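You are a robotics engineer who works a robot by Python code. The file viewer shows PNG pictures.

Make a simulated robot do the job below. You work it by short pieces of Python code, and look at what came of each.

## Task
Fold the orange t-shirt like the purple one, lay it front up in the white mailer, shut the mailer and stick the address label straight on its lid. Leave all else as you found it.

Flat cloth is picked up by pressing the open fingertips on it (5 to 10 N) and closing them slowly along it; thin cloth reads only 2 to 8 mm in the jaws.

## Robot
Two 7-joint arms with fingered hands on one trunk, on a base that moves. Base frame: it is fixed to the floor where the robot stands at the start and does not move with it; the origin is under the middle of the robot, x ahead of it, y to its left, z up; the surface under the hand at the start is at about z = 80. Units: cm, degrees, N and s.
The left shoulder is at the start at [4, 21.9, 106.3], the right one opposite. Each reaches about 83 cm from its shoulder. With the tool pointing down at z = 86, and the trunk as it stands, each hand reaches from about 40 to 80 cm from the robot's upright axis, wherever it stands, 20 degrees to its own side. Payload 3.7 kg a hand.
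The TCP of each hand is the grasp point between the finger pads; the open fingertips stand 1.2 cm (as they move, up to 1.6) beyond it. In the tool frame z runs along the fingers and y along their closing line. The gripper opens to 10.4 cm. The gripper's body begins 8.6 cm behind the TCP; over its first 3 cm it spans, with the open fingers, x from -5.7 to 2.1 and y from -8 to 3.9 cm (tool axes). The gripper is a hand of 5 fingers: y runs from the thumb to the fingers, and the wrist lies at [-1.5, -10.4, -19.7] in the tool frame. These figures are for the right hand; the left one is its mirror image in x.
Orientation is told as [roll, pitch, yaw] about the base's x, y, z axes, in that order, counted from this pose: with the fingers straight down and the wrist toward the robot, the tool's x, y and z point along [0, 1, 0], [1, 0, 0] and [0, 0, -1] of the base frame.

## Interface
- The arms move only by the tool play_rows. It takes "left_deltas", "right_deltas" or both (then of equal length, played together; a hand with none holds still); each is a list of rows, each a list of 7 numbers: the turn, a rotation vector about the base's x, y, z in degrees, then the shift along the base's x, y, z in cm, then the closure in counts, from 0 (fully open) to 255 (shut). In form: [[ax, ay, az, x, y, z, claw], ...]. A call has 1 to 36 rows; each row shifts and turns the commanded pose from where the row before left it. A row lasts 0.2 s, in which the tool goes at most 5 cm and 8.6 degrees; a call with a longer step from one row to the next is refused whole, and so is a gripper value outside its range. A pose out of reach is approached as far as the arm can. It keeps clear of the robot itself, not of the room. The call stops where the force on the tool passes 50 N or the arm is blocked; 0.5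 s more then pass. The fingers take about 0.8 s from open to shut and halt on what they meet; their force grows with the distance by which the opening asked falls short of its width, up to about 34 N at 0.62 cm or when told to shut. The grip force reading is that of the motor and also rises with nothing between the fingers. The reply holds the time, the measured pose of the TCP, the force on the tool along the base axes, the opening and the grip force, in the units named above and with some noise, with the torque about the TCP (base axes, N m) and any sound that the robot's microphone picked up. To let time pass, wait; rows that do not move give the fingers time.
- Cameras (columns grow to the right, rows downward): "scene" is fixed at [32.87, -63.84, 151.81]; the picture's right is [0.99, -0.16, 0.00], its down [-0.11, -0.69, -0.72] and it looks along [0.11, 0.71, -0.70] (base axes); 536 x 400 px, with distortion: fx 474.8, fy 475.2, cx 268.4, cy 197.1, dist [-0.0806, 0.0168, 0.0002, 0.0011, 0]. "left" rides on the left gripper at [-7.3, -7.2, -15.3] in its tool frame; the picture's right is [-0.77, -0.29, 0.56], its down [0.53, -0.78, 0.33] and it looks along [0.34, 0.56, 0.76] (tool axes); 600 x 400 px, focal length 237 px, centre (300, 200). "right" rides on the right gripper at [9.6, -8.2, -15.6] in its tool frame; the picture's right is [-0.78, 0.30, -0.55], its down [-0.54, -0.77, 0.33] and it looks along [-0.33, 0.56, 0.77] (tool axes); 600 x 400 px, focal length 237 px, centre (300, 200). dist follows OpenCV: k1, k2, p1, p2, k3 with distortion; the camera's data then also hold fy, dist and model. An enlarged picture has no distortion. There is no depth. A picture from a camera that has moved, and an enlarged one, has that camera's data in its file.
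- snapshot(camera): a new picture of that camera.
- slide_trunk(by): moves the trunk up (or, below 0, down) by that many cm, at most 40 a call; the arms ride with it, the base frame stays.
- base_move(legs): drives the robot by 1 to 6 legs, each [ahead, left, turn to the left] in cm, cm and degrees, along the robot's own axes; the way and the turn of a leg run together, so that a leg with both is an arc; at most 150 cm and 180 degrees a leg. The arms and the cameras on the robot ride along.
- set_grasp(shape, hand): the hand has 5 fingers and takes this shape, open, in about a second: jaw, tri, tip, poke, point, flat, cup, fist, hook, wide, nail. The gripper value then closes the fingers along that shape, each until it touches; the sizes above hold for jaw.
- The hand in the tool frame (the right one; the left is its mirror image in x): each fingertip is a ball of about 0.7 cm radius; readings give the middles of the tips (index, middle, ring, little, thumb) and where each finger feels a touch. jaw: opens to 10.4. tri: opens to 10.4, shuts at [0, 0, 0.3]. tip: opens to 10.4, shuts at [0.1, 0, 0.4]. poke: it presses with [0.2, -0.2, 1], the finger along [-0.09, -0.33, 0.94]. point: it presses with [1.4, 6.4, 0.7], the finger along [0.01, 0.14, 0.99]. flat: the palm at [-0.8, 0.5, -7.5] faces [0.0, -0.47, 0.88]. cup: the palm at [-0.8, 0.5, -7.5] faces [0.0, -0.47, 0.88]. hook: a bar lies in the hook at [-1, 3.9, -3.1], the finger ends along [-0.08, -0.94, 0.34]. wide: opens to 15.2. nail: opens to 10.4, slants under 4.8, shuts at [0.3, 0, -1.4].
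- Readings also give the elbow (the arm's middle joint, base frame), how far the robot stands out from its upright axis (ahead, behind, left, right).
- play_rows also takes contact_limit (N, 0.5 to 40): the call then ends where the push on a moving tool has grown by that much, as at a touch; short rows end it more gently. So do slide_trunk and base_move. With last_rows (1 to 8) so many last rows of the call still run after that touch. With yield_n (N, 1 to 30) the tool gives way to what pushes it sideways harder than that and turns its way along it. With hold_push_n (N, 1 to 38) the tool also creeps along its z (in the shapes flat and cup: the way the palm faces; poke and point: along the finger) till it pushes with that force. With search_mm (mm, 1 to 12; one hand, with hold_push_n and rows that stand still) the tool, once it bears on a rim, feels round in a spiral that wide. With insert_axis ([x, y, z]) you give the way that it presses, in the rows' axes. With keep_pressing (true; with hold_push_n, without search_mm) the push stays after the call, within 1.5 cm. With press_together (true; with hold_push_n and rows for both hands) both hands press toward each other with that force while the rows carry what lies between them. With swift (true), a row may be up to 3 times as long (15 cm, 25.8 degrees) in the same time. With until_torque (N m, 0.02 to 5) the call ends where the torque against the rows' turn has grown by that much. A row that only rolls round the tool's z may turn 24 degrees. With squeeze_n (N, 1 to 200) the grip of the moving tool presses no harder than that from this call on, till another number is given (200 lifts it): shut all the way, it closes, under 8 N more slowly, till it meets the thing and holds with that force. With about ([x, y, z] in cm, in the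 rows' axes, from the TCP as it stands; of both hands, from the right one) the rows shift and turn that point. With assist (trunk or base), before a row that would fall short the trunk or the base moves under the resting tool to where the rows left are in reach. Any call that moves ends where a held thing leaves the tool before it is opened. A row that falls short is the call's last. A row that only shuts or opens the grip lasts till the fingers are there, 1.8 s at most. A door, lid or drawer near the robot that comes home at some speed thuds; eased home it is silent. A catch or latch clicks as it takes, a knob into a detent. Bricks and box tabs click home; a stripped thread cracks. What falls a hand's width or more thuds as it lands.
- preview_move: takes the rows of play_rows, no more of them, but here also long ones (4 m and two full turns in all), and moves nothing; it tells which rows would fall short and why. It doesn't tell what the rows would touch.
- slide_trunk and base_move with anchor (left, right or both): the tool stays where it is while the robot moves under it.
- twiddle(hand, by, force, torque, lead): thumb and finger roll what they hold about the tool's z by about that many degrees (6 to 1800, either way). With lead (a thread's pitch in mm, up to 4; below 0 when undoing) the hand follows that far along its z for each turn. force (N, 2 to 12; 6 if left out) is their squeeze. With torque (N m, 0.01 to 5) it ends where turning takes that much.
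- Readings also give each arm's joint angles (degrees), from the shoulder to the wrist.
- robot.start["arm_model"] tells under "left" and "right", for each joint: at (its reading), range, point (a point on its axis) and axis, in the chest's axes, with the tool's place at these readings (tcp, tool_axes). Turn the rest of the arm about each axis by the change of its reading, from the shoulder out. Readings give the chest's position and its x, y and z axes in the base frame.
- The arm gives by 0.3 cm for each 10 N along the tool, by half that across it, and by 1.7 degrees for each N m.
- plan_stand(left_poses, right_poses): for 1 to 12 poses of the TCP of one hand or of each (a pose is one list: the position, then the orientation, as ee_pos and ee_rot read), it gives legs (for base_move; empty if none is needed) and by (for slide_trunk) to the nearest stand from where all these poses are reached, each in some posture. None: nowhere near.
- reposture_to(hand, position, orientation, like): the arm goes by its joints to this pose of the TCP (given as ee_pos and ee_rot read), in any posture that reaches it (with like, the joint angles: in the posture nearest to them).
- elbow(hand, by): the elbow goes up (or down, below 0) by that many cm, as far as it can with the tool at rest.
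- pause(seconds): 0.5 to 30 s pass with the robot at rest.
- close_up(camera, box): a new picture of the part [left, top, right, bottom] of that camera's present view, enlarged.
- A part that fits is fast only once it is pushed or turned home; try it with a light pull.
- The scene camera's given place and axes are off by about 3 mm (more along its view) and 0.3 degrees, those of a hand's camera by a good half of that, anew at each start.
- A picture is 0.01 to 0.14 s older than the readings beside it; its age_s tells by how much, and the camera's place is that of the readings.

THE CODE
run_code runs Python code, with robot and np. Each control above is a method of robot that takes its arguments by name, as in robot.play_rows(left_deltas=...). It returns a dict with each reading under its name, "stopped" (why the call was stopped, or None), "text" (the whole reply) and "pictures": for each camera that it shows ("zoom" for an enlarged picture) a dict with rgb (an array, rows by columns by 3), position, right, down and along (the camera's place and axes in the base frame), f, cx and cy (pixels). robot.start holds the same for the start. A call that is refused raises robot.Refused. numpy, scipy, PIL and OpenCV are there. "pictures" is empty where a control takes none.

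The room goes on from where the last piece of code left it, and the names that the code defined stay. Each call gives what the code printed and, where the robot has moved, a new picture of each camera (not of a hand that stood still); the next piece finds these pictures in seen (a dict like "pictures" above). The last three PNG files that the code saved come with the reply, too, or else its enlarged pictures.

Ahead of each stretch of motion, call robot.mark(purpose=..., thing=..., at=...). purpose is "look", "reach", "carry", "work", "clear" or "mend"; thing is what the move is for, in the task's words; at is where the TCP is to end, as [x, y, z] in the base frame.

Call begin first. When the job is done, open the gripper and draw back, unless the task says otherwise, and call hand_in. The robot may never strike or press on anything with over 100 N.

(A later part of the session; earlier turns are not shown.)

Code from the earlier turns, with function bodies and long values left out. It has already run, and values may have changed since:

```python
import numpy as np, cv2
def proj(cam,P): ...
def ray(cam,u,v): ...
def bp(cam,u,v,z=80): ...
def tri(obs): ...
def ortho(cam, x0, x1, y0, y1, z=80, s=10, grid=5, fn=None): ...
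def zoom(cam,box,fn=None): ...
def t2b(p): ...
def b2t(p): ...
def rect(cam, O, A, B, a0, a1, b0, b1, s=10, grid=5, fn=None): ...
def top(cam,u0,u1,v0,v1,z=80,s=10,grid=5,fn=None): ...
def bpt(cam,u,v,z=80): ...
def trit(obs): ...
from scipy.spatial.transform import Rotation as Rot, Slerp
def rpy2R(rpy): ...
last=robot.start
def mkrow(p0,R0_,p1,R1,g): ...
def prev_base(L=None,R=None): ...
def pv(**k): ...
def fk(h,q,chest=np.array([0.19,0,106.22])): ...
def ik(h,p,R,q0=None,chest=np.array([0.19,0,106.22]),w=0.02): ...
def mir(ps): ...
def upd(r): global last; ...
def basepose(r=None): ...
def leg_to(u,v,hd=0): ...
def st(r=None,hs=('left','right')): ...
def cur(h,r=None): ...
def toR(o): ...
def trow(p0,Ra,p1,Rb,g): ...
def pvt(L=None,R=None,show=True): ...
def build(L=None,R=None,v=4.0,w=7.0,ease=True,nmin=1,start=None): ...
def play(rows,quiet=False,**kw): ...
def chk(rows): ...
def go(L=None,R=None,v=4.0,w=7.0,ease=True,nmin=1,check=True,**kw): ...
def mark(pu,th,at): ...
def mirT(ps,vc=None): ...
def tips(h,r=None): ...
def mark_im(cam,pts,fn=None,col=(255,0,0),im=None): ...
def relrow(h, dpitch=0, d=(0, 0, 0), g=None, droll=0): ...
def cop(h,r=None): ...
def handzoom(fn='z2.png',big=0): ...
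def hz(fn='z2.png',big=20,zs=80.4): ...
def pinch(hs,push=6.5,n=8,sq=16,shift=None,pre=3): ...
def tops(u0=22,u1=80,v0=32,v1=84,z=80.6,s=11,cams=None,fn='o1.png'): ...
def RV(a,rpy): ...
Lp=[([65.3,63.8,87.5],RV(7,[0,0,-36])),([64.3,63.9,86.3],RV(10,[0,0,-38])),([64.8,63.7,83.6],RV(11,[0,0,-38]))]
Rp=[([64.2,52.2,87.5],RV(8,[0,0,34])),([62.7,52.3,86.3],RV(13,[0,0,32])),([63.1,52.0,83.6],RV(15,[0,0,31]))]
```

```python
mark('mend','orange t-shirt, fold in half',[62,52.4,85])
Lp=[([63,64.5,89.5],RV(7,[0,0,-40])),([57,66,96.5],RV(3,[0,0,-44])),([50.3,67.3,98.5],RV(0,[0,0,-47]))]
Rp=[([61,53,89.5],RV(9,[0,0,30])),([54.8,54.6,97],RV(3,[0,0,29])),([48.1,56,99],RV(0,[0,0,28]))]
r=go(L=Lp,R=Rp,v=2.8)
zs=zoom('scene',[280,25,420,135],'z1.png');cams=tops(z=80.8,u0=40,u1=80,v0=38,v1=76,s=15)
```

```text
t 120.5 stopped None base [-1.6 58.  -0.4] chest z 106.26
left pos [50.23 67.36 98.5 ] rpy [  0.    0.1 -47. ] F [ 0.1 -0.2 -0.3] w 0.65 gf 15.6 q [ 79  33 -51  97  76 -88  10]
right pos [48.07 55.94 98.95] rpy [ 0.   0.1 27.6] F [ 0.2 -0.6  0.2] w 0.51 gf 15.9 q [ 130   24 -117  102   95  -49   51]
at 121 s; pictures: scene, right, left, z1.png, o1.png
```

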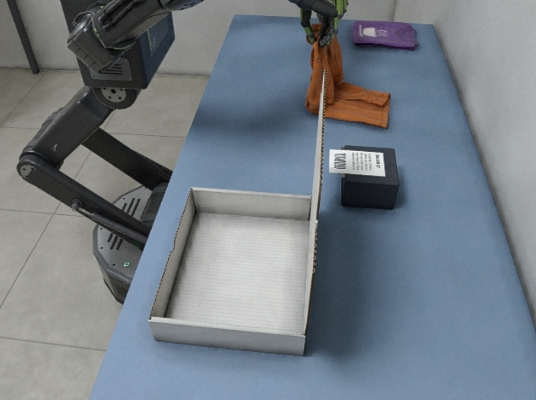

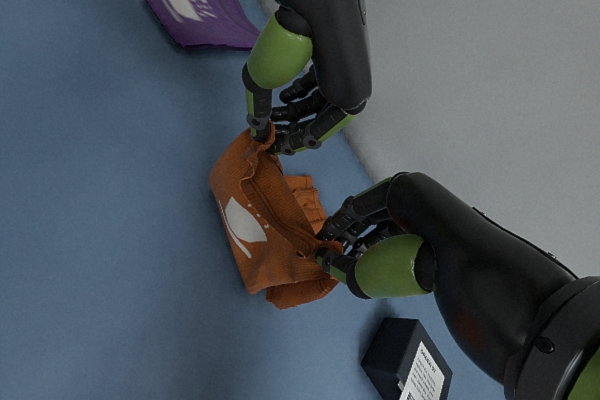

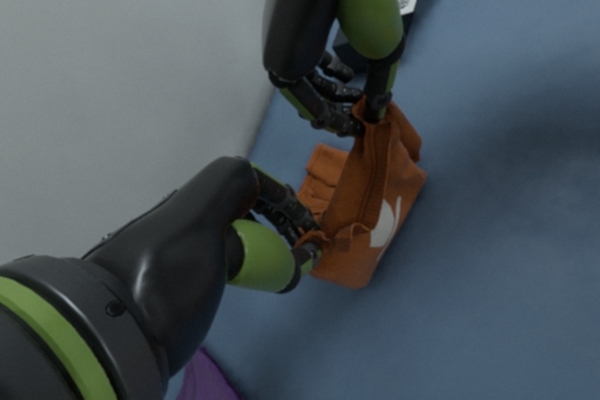

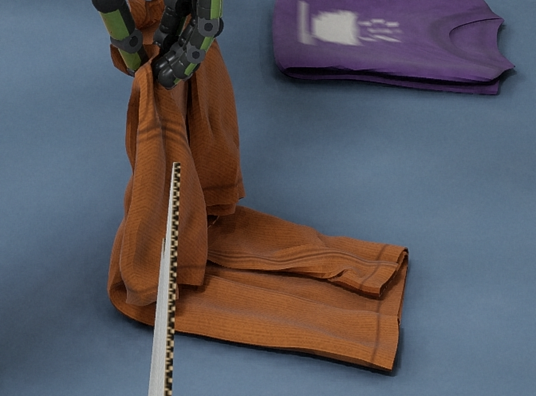

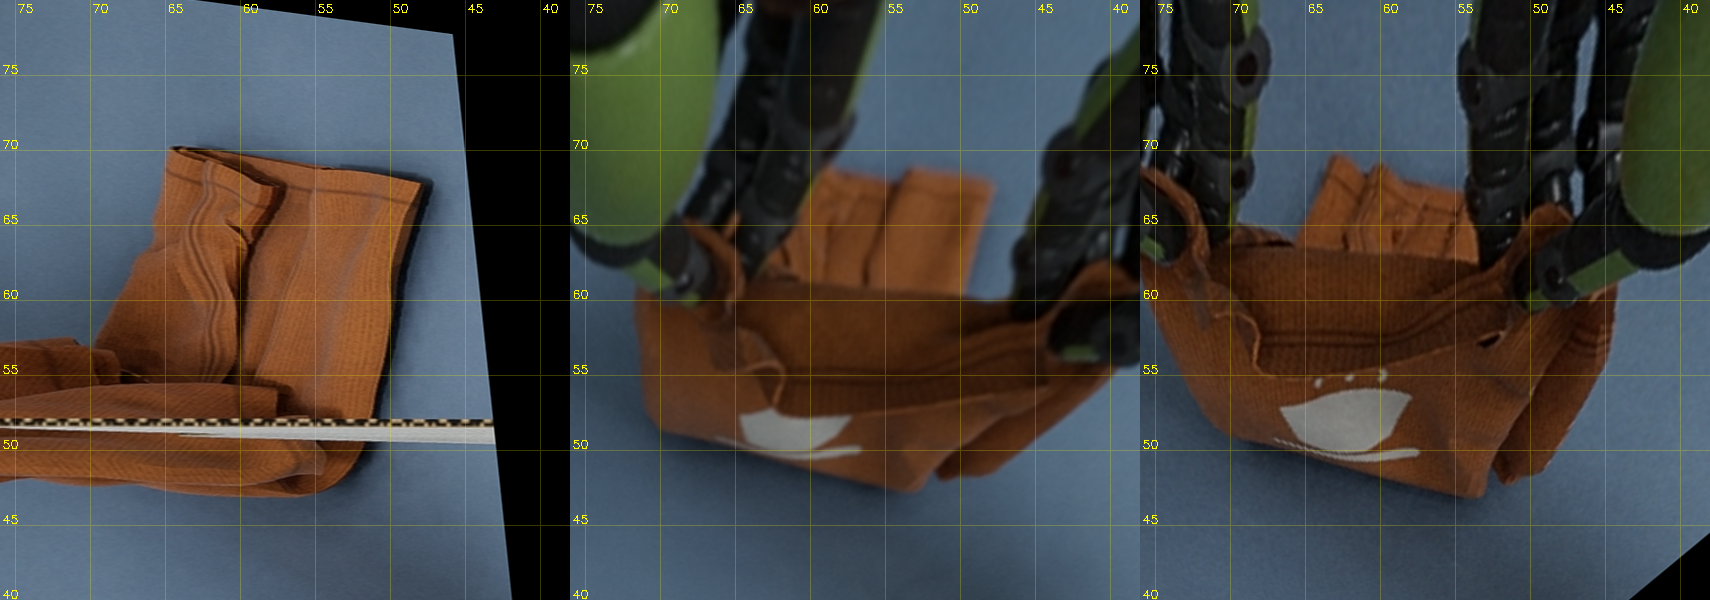

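```python
ax=np.array([0.976,-0.216,0]);lat=np.array([0.216,0.976,0]);F0=np.array([50.7,61.2,0])
def gp(s,z,side,b=0,half=5.9): return list(F0+s*ax+(side*half+b)*lat+np.array([0,0,z]))
prof=[(3,97.8,0.8,1),(7.3,94.5,1.2,3),(10.6,90.3,0.9,6),(11.9,86.6,0.2,9),(12.1,84.6,0,10)]
Lp=[(gp(s,z,1,b),RV(a,[0,0,-46])) for s,z,b,a in prof]
Rp=[(gp(s,z+b*0.4,-1,b),RV(a,[0,0,27])) for s,z,b,a in prof]
print(np.round(Lp[-1][0],1),np.round(Rp[-1][0],1))
r=go(L=Lp,R=Rp,v=2.3)
zs=zoom('scene',[290,40,430,145],'z1.png');cams=tops(z=82.5,u0=40,u1=80,v0=38,v1=76,s=15)
```

```text
[63.8 64.3 84.6] [61.2 52.8 84.6]
t 124.2 stopped None base [-1.6 58.  -0.4] chest z 106.32
left pos [63.85 64.31 84.62] rpy [ -6.9   6.7 -46.6] F [-0.2 -0.3  0.1] w 0.65 gf 16.0 q [ 78   9 -55  40  74 -75 -20]
right pos [61.28 52.81 84.61] rpy [ 4.6  8.4 27.4] F [ 0.5 -0.8  0.5] w 0.51 gf 16.1 q [ 101   15 -114   61  106  -48   18]
at 124 s; pictures: scene, right, left, z1.png, o1.png
```

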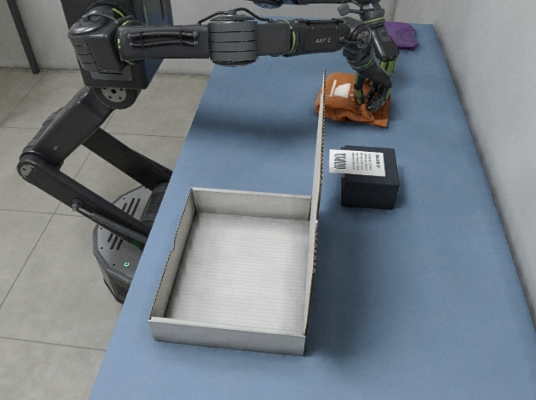

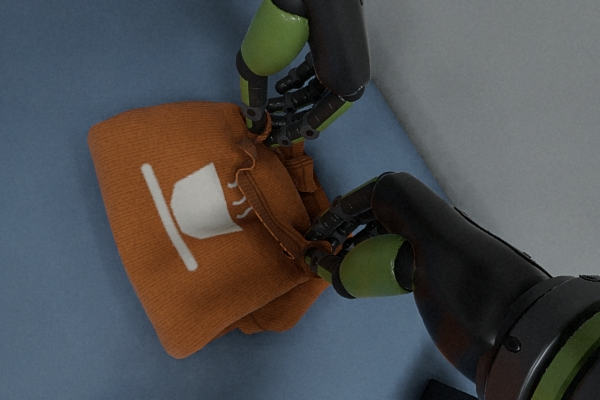

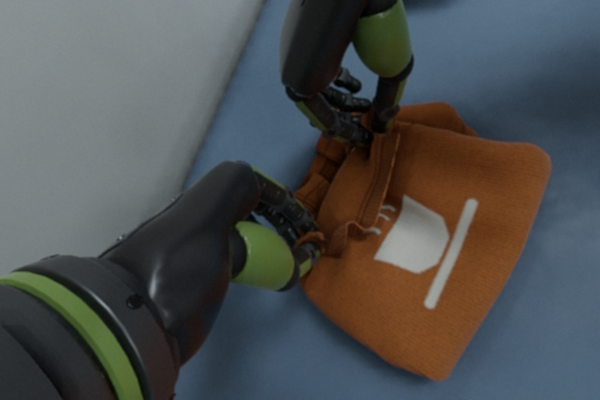

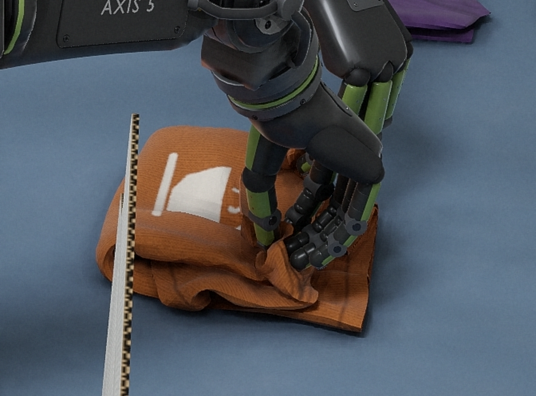

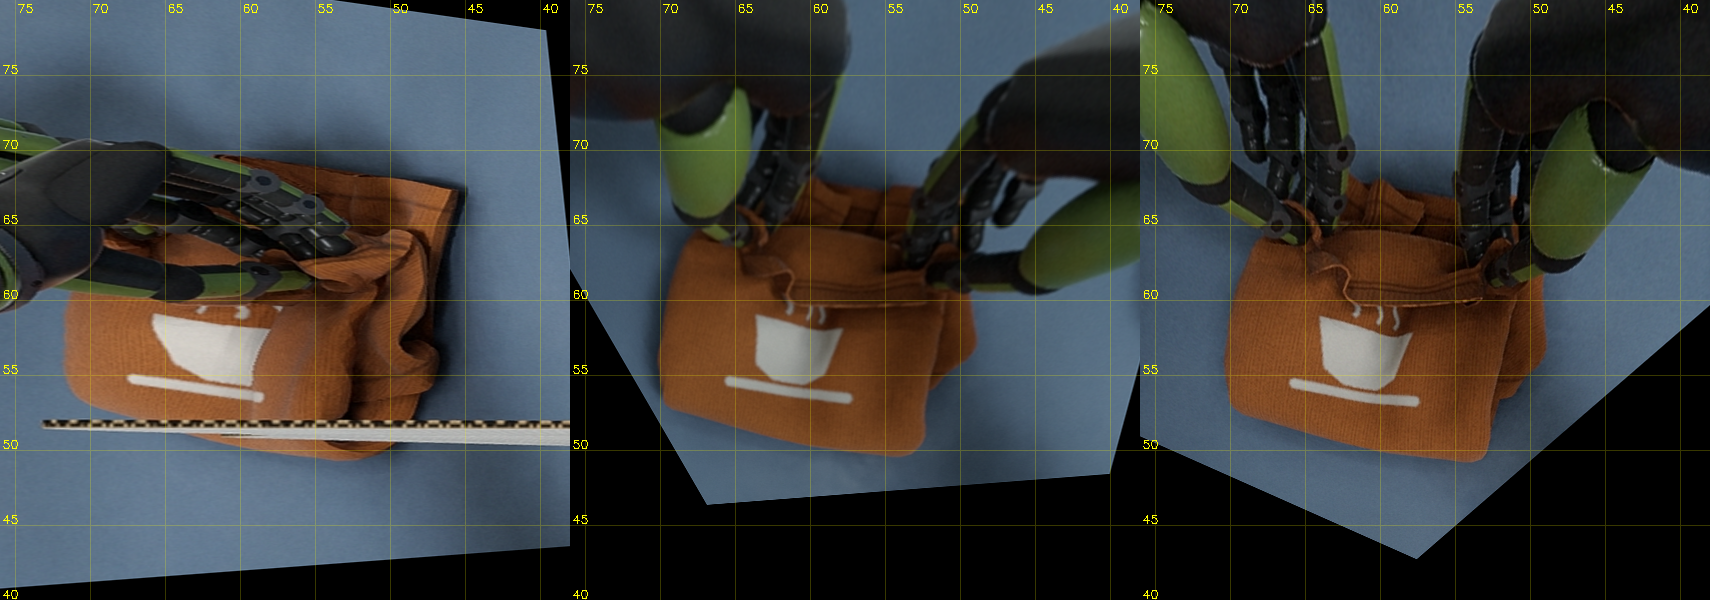

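```python
mark('clear','orange t-shirt',[66,52,88])
Lp=[(gp(12.4,83.6,1),RV(10,[0,0,-46]),225),(gp(13.5,83.3,1,0,5.7),RV(7,[0,0,-44]),180),(gp(17,83.1,1,0,6.2),RV(-3,[0,0,-40]),175),(gp(17.5,87,1,0,7.5),RV(-5,[0,0,-38]),175)]
Rp=[(gp(12.4,83.6,-1),RV(10,[0,0,27]),225),(gp(13.8,83.3,-1,0,5.7),RV(8,[0,0,27]),180),(gp(18,83.1,-1,0,6.2),RV(0,[0,0,27]),175),(gp(18.5,87,-1,0,7),RV(-2,[0,0,27]),175)]
r=go(L=Lp,R=Rp,v=1.1)
zs=zoom('scene',[290,40,430,145],'z1.png');cams=tops(z=82.5,u0=40,u1=80,v0=38,v1=76,s=15)
```

```text
t 127.0 stopped None base [-1.6 58.  -0.4] chest z 106.21
left pos [69.43 64.73 86.97] rpy [  2.8  -3.8 -38. ] F [-0.2 -0.1 -0.4] w 3.0 gf 0.0 q [ 79  11 -59  44  67 -61 -13]
right pos [67.28 50.37 86.97] rpy [-0.9 -1.2 27.2] F [-0.2 -0.7  0.6] w 3.21 gf 0.1 q [ 101   15 -114   54  103  -42   11]
at 128 s; pictures: scene, right, left, z1.png, o1.png
```

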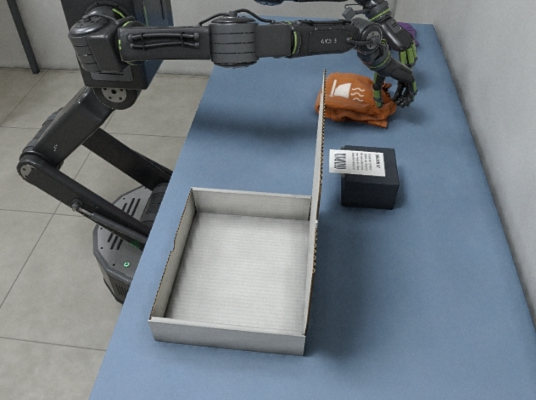

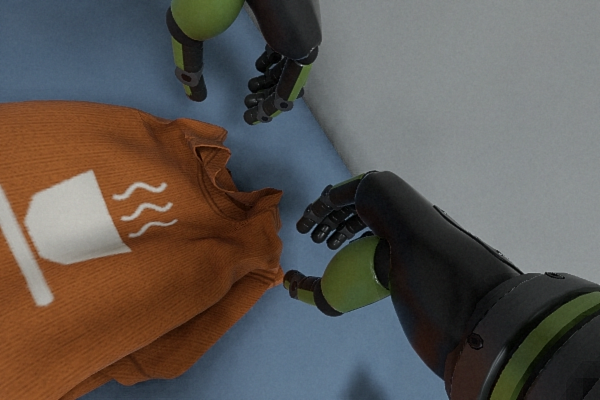

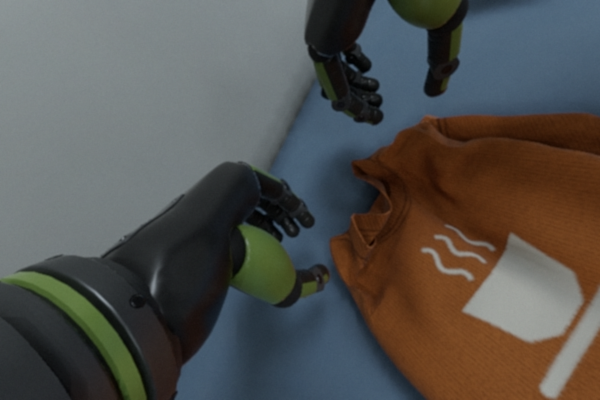

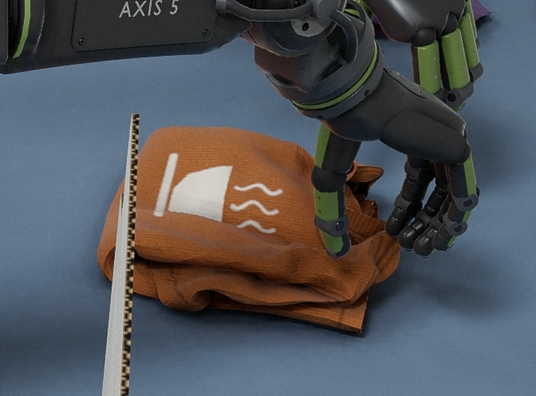

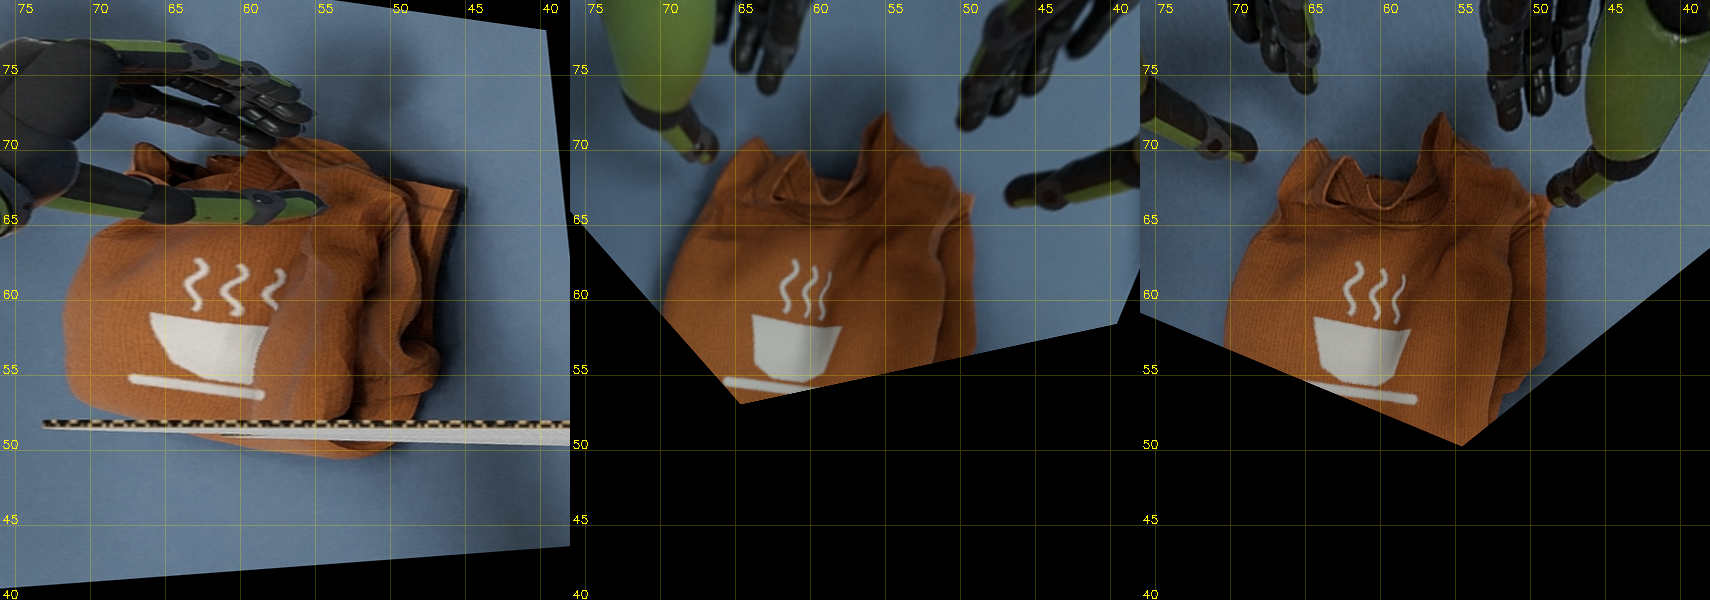

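```python
mark('reach','folded orange t-shirt',[52.2,61,81.8])
Lp=[([65,72,93],[0,-3,-40],170),([52,82,98],[0,-5,-45],170)]
Rp=[([59,54,90],[0,-3,10],160),([52.2,61,87],[0,-5,-11],148)]
r=go(L=Lp,R=Rp);print(b2t(last['right_elbow']),b2t(last['left_elbow']))
zs=zoom('scene',[290,40,430,145],'z1.png');cams=tops(z=82.5,u0=40,u1=80,v0=38,v1=76,s=15)
_=hz(big=60,zs=82);print(tips('right'))
```

```text
t 130.5 stopped None base [-1.6 58.  -0.4] chest z 106.18
left pos [51.91 82.11 98.02] rpy [  0.  -5. -45.] F [ 0.3  0.4 -0.1] w 3.19 gf 0.0 q [ 73  53 -45  94  88 -80  -9]
right pos [52.14 61.12 86.99] rpy [ -0.3  -5.1 -11. ] F [ 0.2 -1.7  1.7] w 4.28 gf 0.1 q [ 112    3 -117   91   68  -72  106]
[ 32.05  35.91 117.09] [ 22.43 104.23 101.8 ]
[[54.97 61.28 86.83]
 [54.8  59.51 86.93]
 [54.38 57.77 87.21]
 [54.24 56.33 88.51]
 [49.29 61.65 86.34]]
at 130 s; pictures: scene, right, left, z1.png, o1.png, z2.png
```

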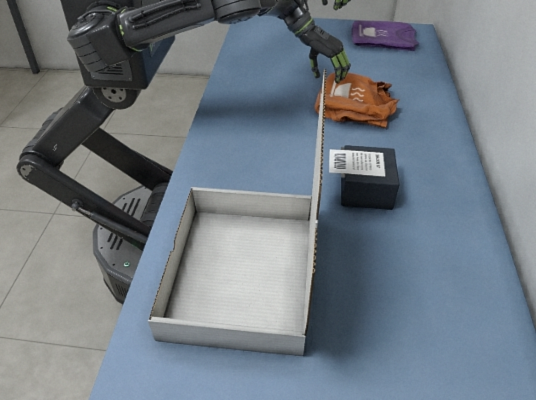

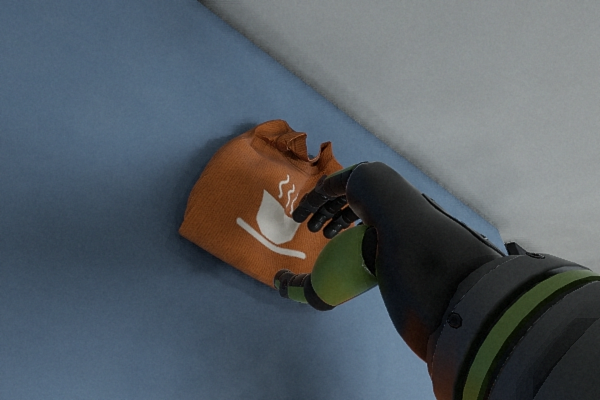

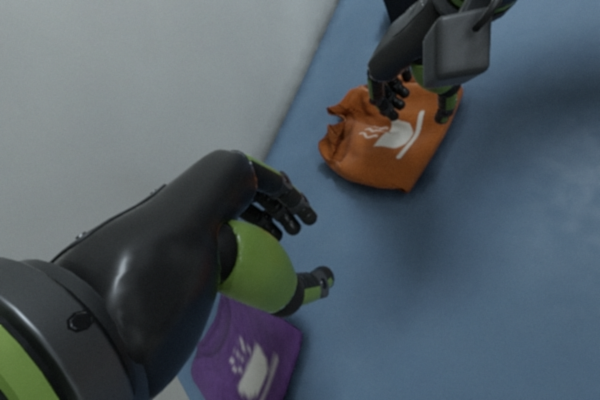

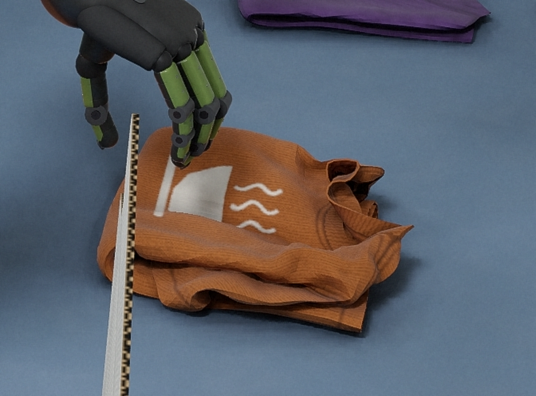

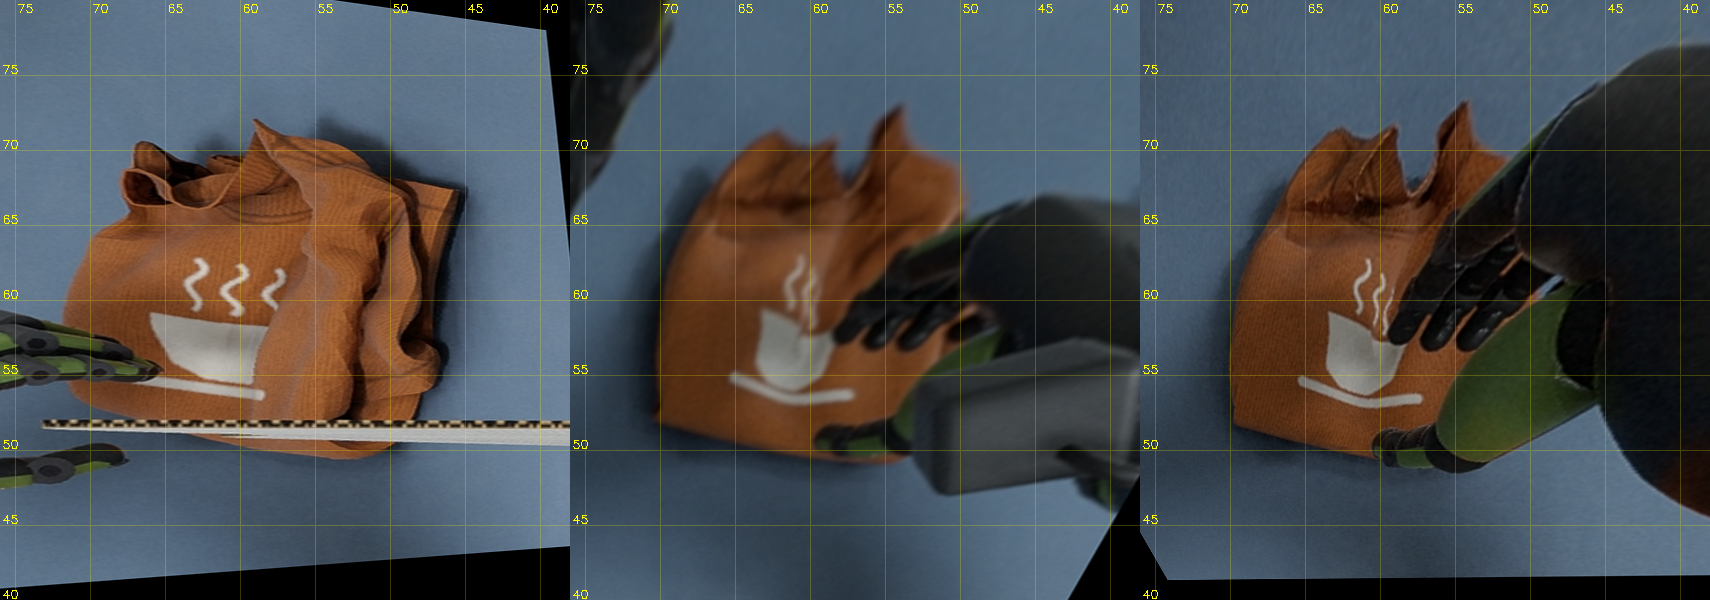

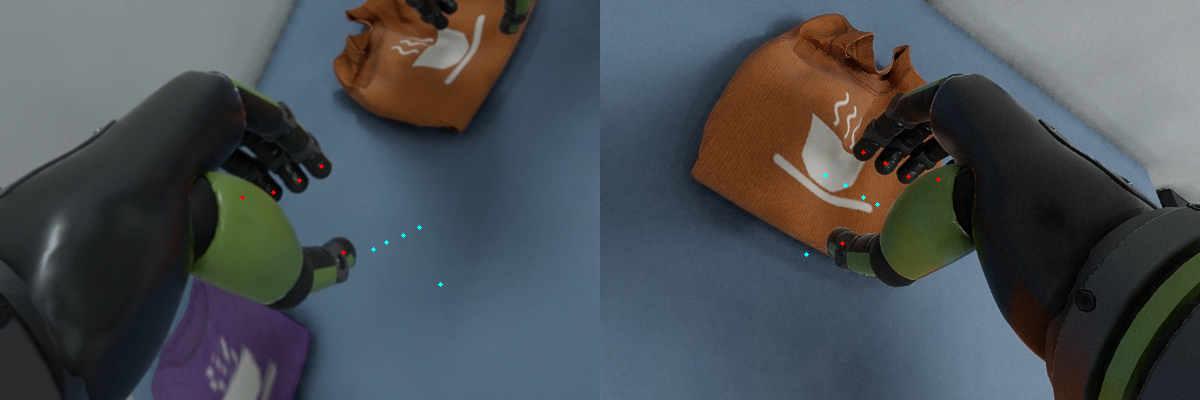

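```python
r=go(R=[([51.9,61.2,83.5],[0,-5,-11],148),([51.9,61.2,81.4],[0,-4,-11],148)],v=1.3,contact_limit=4)
r=pinch(['right'],push=6,sq=18,shift={'right':(0.6,-0.1,0)})
zs=zoom('scene',[290,40,430,145],'z1.png');z=zoom('right',[170,110,400,340],'z2.png')
```

```text
t 133.7 stopped None base [-1.6 58.  -0.4] chest z 106.27
right pos [51.9  61.14 81.41] rpy [ -0.1  -4.4 -11.4] F [-0.2  0.   1.1] w 4.29 gf 0.0 q [ 104    3 -117   90   61  -72  109]
t 134.8 stopped None base [-1.6 58.  -0.4] chest z 106.28
right pos [51.9  61.07 81.16] rpy [ -0.   -4.5 -11.4] F [-0.3  0.   4. ] w 4.35 gf 0.1 q [ 103    3 -118   90   60  -72  109]
  > right_touch: [-, -, -, -, [0.41, -3.25, 1.25]]
right (array([-0.45,  0.22]), array([-0.,  0., -4.]), array([-0.9, -1.9,  0.9]))
t 138.7 stopped None base [-1.6 58.  -0.4] chest z 106.28
right pos [52.61 60.98 81.17] rpy [  0.2  -4.4 -11.3] F [-0.2 -0.1  6.8] w 1.25 gf 17.8 q [ 103    3 -118   89   60  -71  108]
right [[0.57, 1.28, 0.25], [-1.11, 1.32, 0.29], [-2.82, 1.08, -0.06], [-4.32, 1.14, -1.22], [0.08, -0.28, -0.01]]
at 139 s; pictures: scene, right, z1.png, z2.png
```

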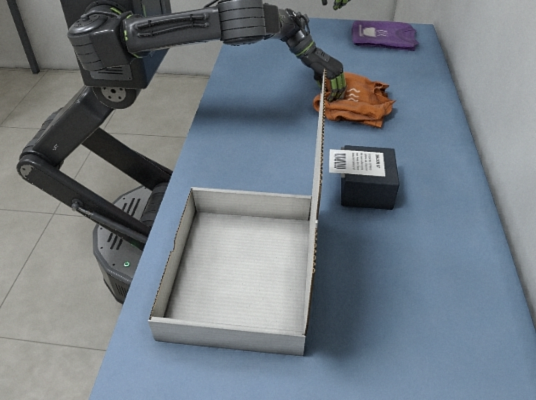

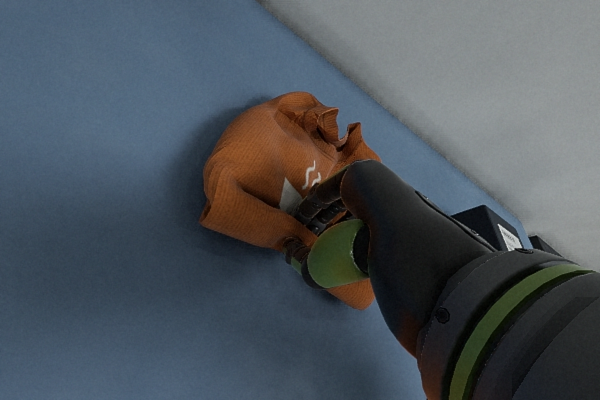

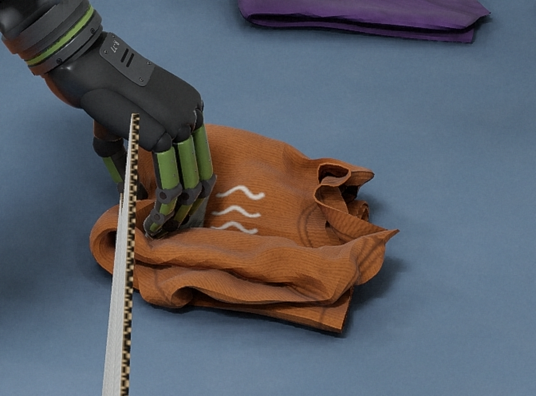

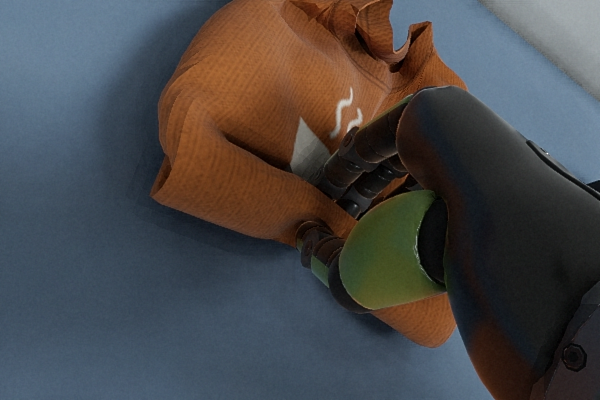

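```python
from scipy.interpolate import CubicSpline
wp=np.array([[52.6,61],[47.5,60.3],[42.5,57.3],[38.5,51.5],[36.5,43]])
tt=np.r_[0,np.cumsum(np.linalg.norm(np.diff(wp,axis=0),axis=1))];cs=CubicSpline(tt,wp)
ss=np.linspace(0,tt[-1],200);pp=cs(ss);Lt=11
tail=pp[0]+Lt*np.array([np.cos(np.radians(-11)),np.sin(np.radians(-11))]);ang=[]
for q in pp:
    d=tail-q;tail=q+Lt*d/np.linalg.norm(d);ang.append(np.degrees(np.arctan2(d[1],d[0])))
ya=np.interp(tt,ss,ang);print(ya)
mark('carry','folded orange t-shirt',[37.8,-8,82.5])
yaws=[-11,2,24,50,74]
Rp=[([wp[i][0],wp[i][1],z],[0,-6,yaws[i]]) for i,z in zip(range(1,5),(83,83.5,83.5,83.5))]
r=go(R=Rp,v=2.6);print(b2t(last['right_elbow']))
zs=zoom('scene',[220,50,400,185],'z1.png');cams=tops(z=82,u0=20,u1=65,v0=30,v1=75,s=12)
```

```text
[-11.    -3.73  10.51  31.38  55.99]
t 142.4 stopped None base [-1.6 58.  -0.4] chest z 106.18
right pos [36.43 42.92 83.13] rpy [ 0.1 -5.6 73.9] F [-0.4  3.  -3.2] w 1.08 gf 18.3 q [ 116   61 -131  123  116  -29  -34]
[ 17.69   8.91 112.49]
at 142 s; pictures: scene, right, z1.png, o1.png
```

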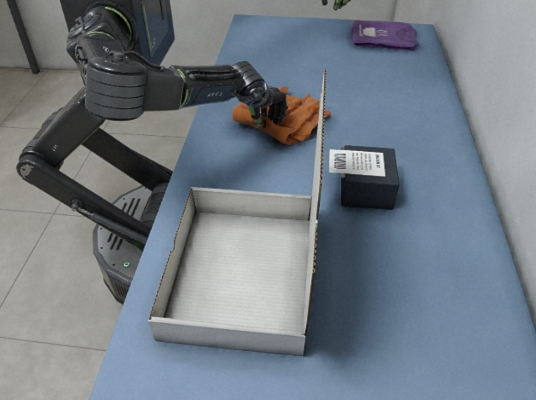

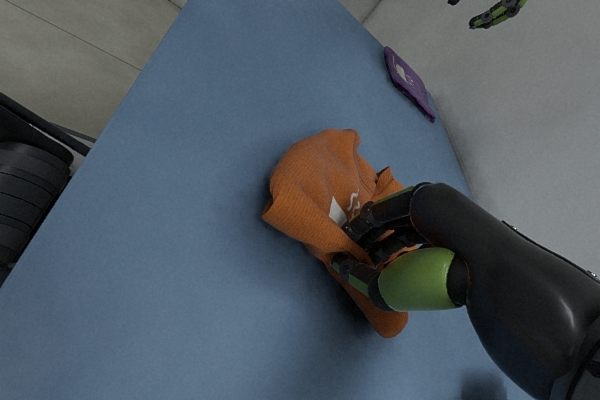

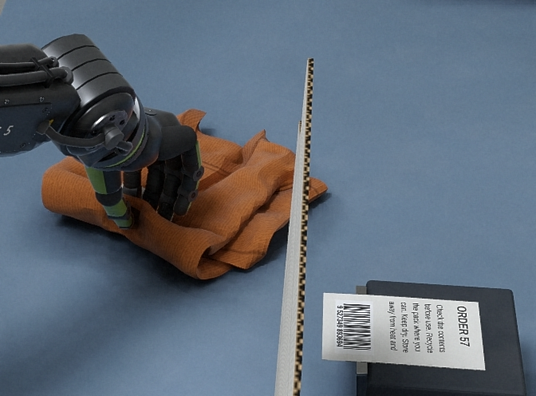

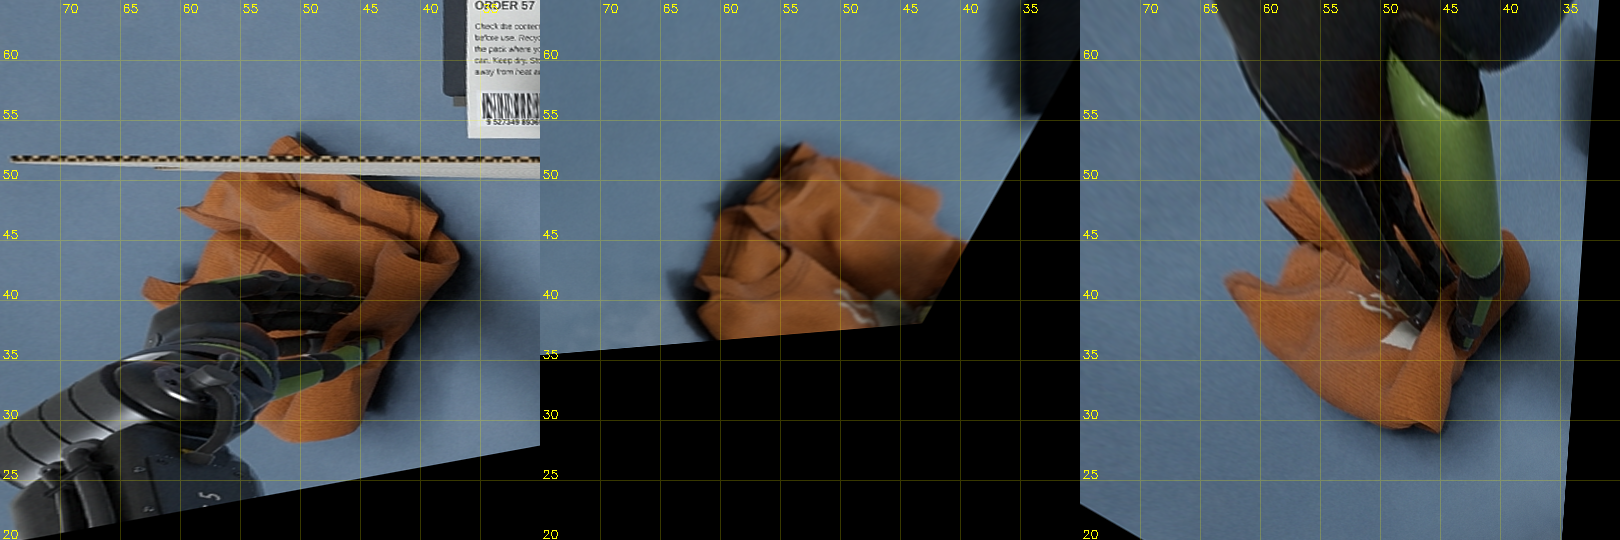

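```python
r=go(R=[([36.4,41,86.5],[0,-8,83]),([36.8,39,92],[0,-12,90])],v=2.4);print(b2t(last['right_elbow']))
zs=zoom('scene',[220,50,400,185],'z1.png');cams=tops(z=82,u0=20,u1=65,v0=30,v1=75,s=12)
```

```text
t 144.8 stopped None base [-1.6 58.  -0.4] chest z 106.21
right pos [36.8  39.11 91.93] rpy [  0.  -12.4  90.1] F [-0.5  3.3 -4.4] w 1.08 gf 18.2 q [ 112   69 -111  111  140  -58  -63]
[ 14.78   7.12 110.49]
at 145 s; pictures: scene, right, z1.png, o1.png
```

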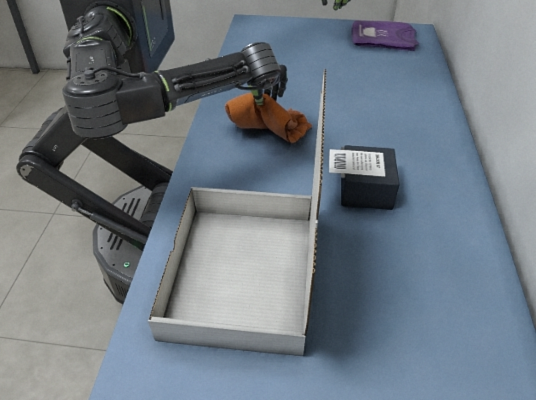

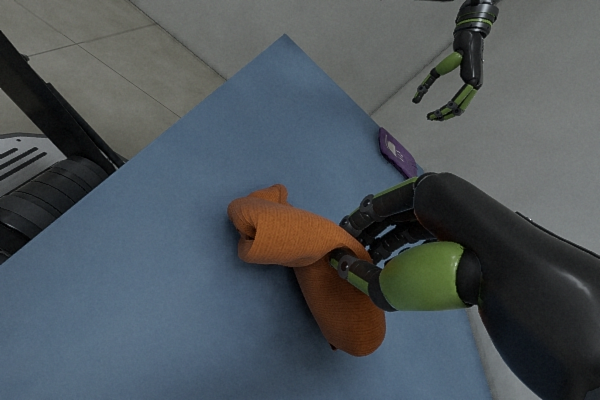

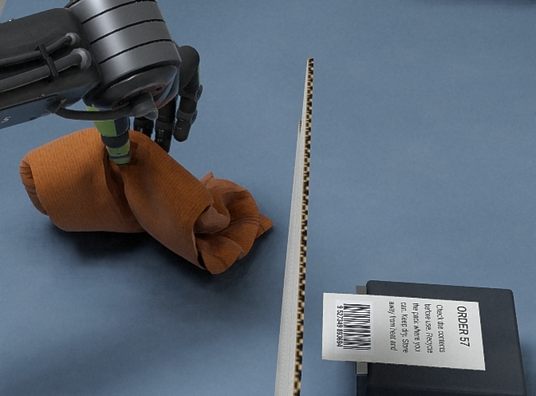

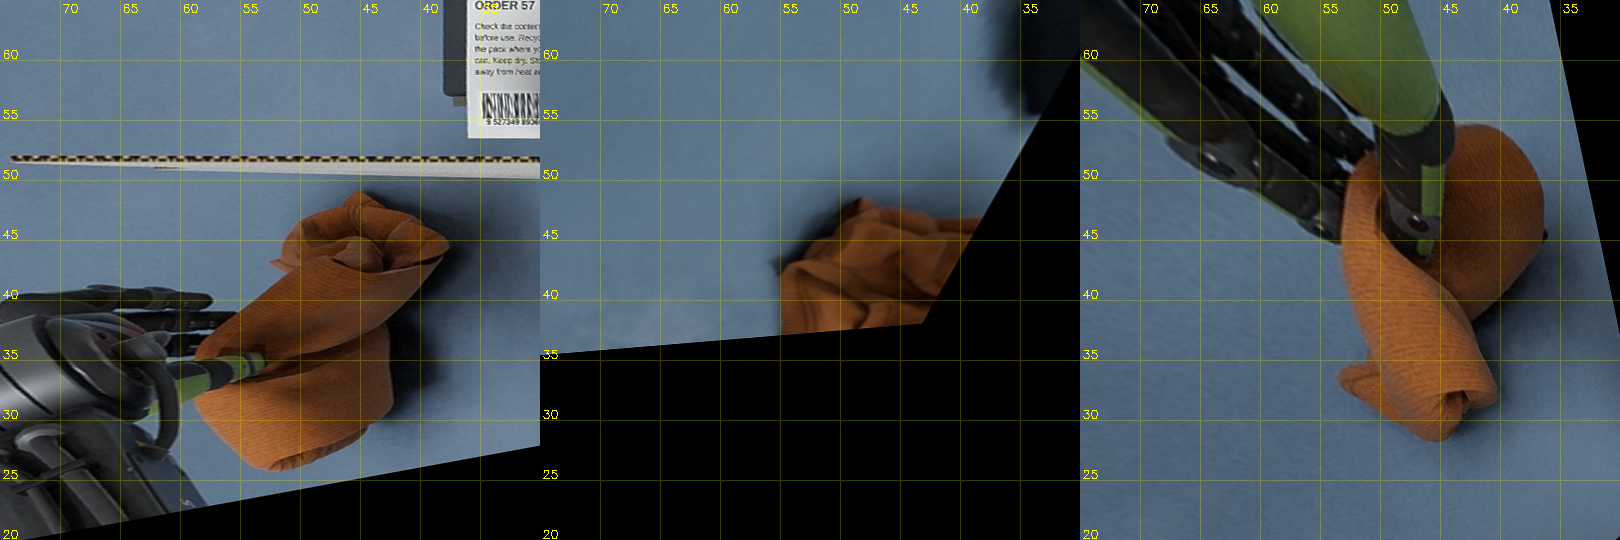

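```python
r=go(R=[([37,37,95],[0,-20,90])],v=2.0)
r=upd(robot.base_move(legs=[leg_to(-1.4,32,-0.4)]));st()
zs=zoom('scene',[140,100,360,300],'z1.png')
```

```text
t 145.7 stopped None base [-1.6 58.  -0.4] chest z 106.26
right pos [37.02 36.96 95.03] rpy [  0.1 -19.9  89.9] F [-0.4  3.9 -4.5] w 1.06 gf 18.1 q [ 113   73 -110  107  149  -63  -71]
t 148.2 stopped None base [-1.  32.  -0.6] chest z 106.27
left pos [52.14 56.01 98.04] rpy [  0.1  -4.9 -45. ] F [-0.   0.5 -0.4] w 3.19 gf 0.1 q [ 73  53 -45  94  88 -80  -9]
right pos [37.22 11.02 95.  ] rpy [  0.1 -19.8  89.8] F [-0.8  4.2 -4.5] w 1.06 gf 18.2 q [ 113   73 -110  107  149  -63  -71]
at 148 s; pictures: scene, right, left, z1.png
```

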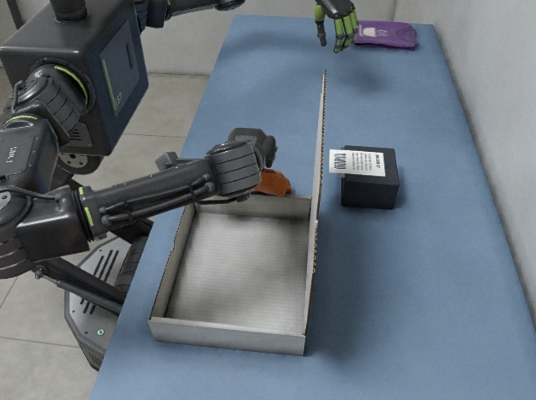

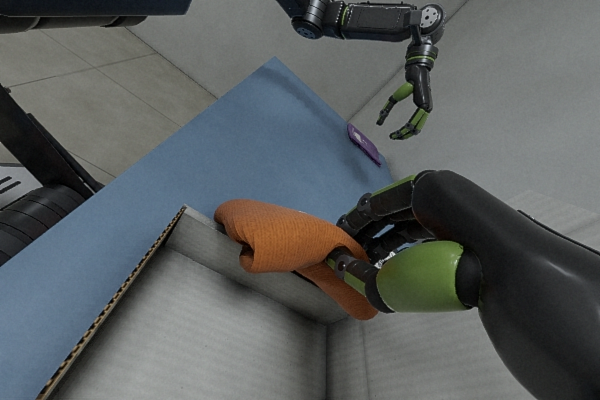

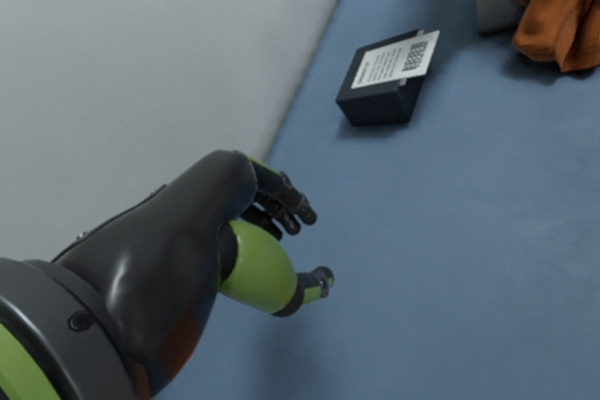

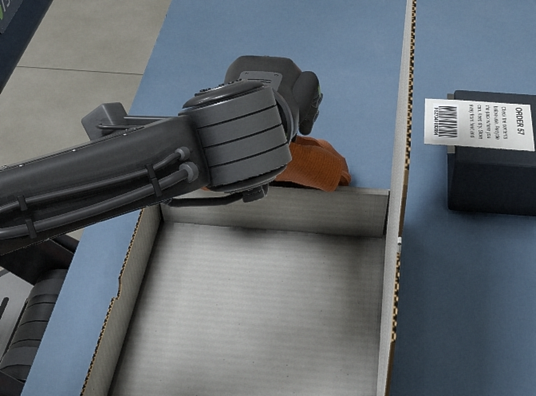

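```python
r=go(R=[([37.5,5.5,92.5],[0,-17,90]),([37.7,0,88.5],[0,-12,90]),([37.8,-4.5,85.3],[0,-7,90])],v=2.0);print(b2t(last['right_elbow']))
zs=zoom('scene',[140,150,340,340],'z1.png')
```

```text
t 151.2 stopped None base [-1.  32.  -0.6] chest z 106.28
right pos [37.82 -4.45 85.36] rpy [ 0.  -6.9 89.9] F [-0.3  3.4 -3.9] w 1.04 gf 18.2 q [ 106   78 -114   91  138  -77  -88]
[ 10.25 -20.64 107.8 ]
at 151 s; pictures: scene, right, z1.png
```

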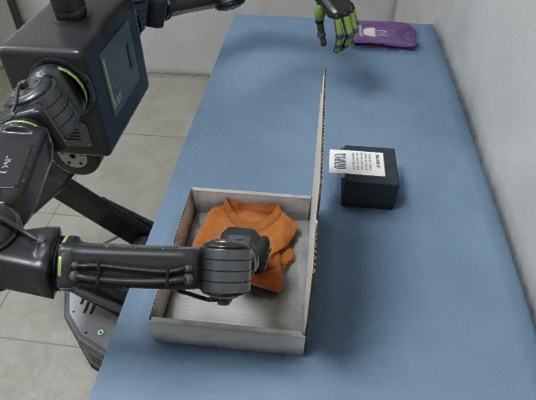

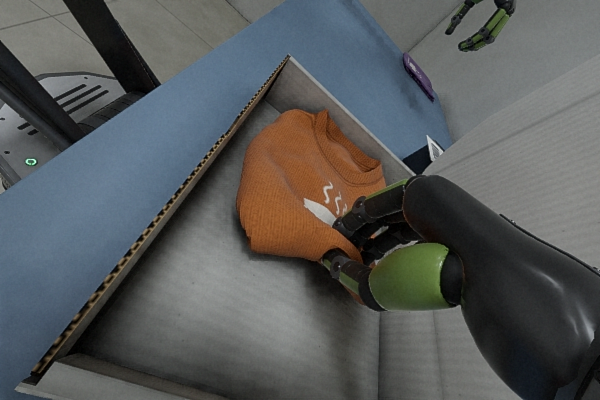

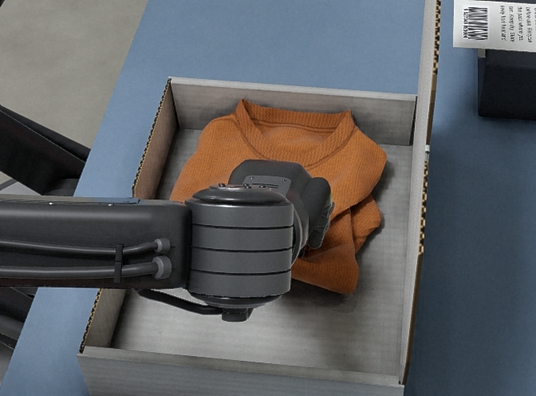

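```python
r=go(R=[([37.8,-7.3,83.4],[0,-4,90]),([37.8,-8.6,82.2],[0,-2,90])],v=1.5)
mark('clear','folded orange t-shirt',[36,-10,96])
r=go(R=[([37.8,-8.7,82.1],[0,-2,90],215),([37.8,-8.2,82.4],[0,-2,90],140)],v=0.6,nmin=4,ease=False)
r=go(R=[([37.6,-8.2,88],[0,-2,88],140),([34,-12,98],[0,-5,60],140)]);print(b2t(last['right_elbow']))
zs=zoom('scene',[140,170,340,370],'z1.png');cams=tops(z=82.5,u0=22,u1=54,v0=-18,v1=18,s=16,cams=[zs,robot.snapshot(camera='right')['pictures']['right']])
```

```text
t 153.3 stopped None base [-1.  32.  -0.6] chest z 106.28
right pos [37.78 -8.59 82.21] rpy [ 0.1 -2.3 90. ] F [-0.4  4.  -2.2] w 1.04 gf 19.0 q [ 103   78 -114   85  134  -78  -93]
t 155.2 stopped None base [-1.  32.  -0.6] chest z 106.28
right pos [37.78 -8.28 82.37] rpy [ 0.  -1.8 90. ] F [-0.2  2.8 -3.4] w 4.69 gf 0.1 q [ 103   78 -114   86  133  -77  -92]
t 157.5 stopped None base [-1.  32.  -0.6] chest z 106.28
right pos [ 33.98 -11.99  98.01] rpy [ 0.1 -5.  60.3] F [-0.4  2.5 -3. ] w 4.67 gf 0.0 q [118  94 -96  96 125 -88 -53]
[  1.98 -21.62 105.91]
at 158 s; pictures: scene, right, z1.png, o1.png
```

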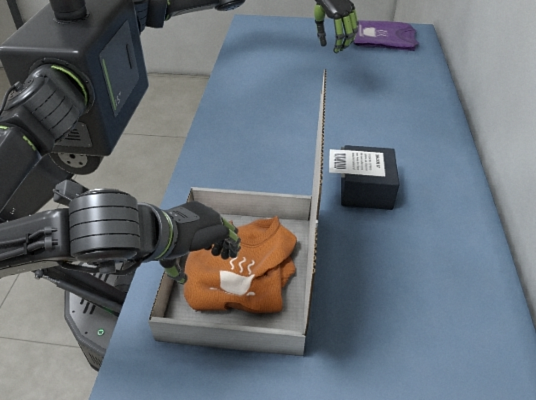

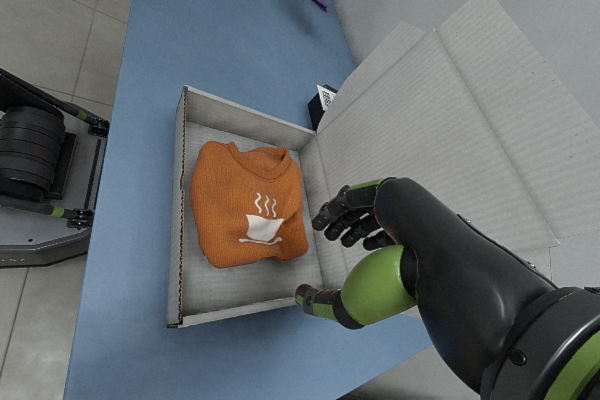

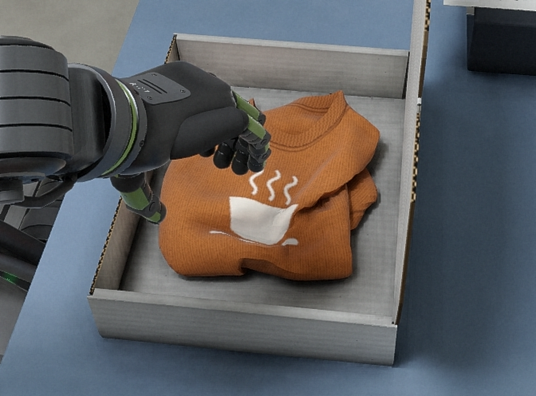

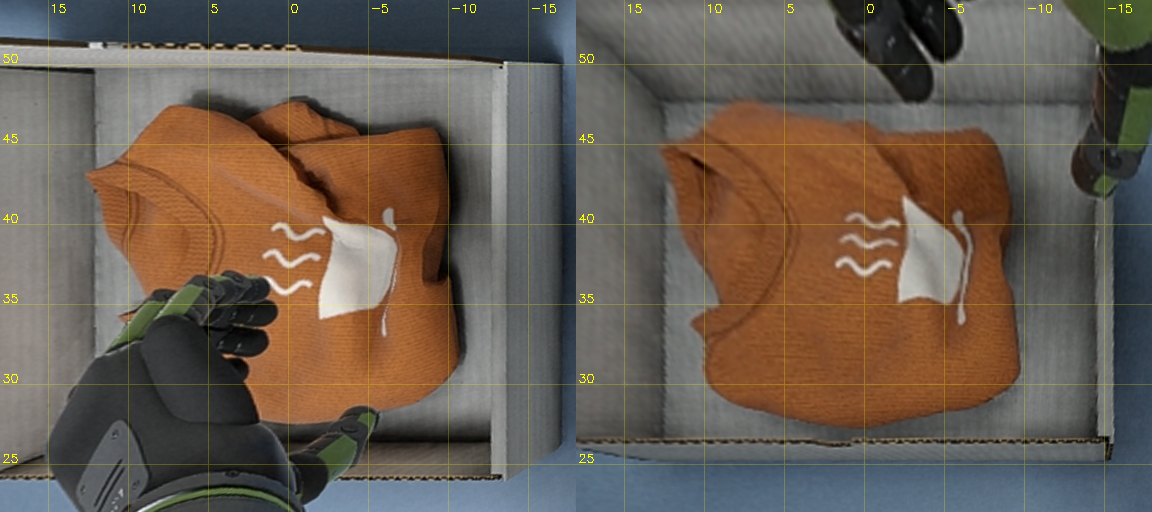

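```python
R5=seen['right'];zS5=zs
zr5=zoom('right',[160,75,340,335],'z1.png')
zr6=zoom('right',[300,0,600,260],'z2.png')
rect(R5,[50.9,0,0],[0,0,1],[0,1,0],78,120,-26,26,s=16,fn='o1.png');
```

```text
at 158 s; pictures: z1.png, z2.png, o1.png
```

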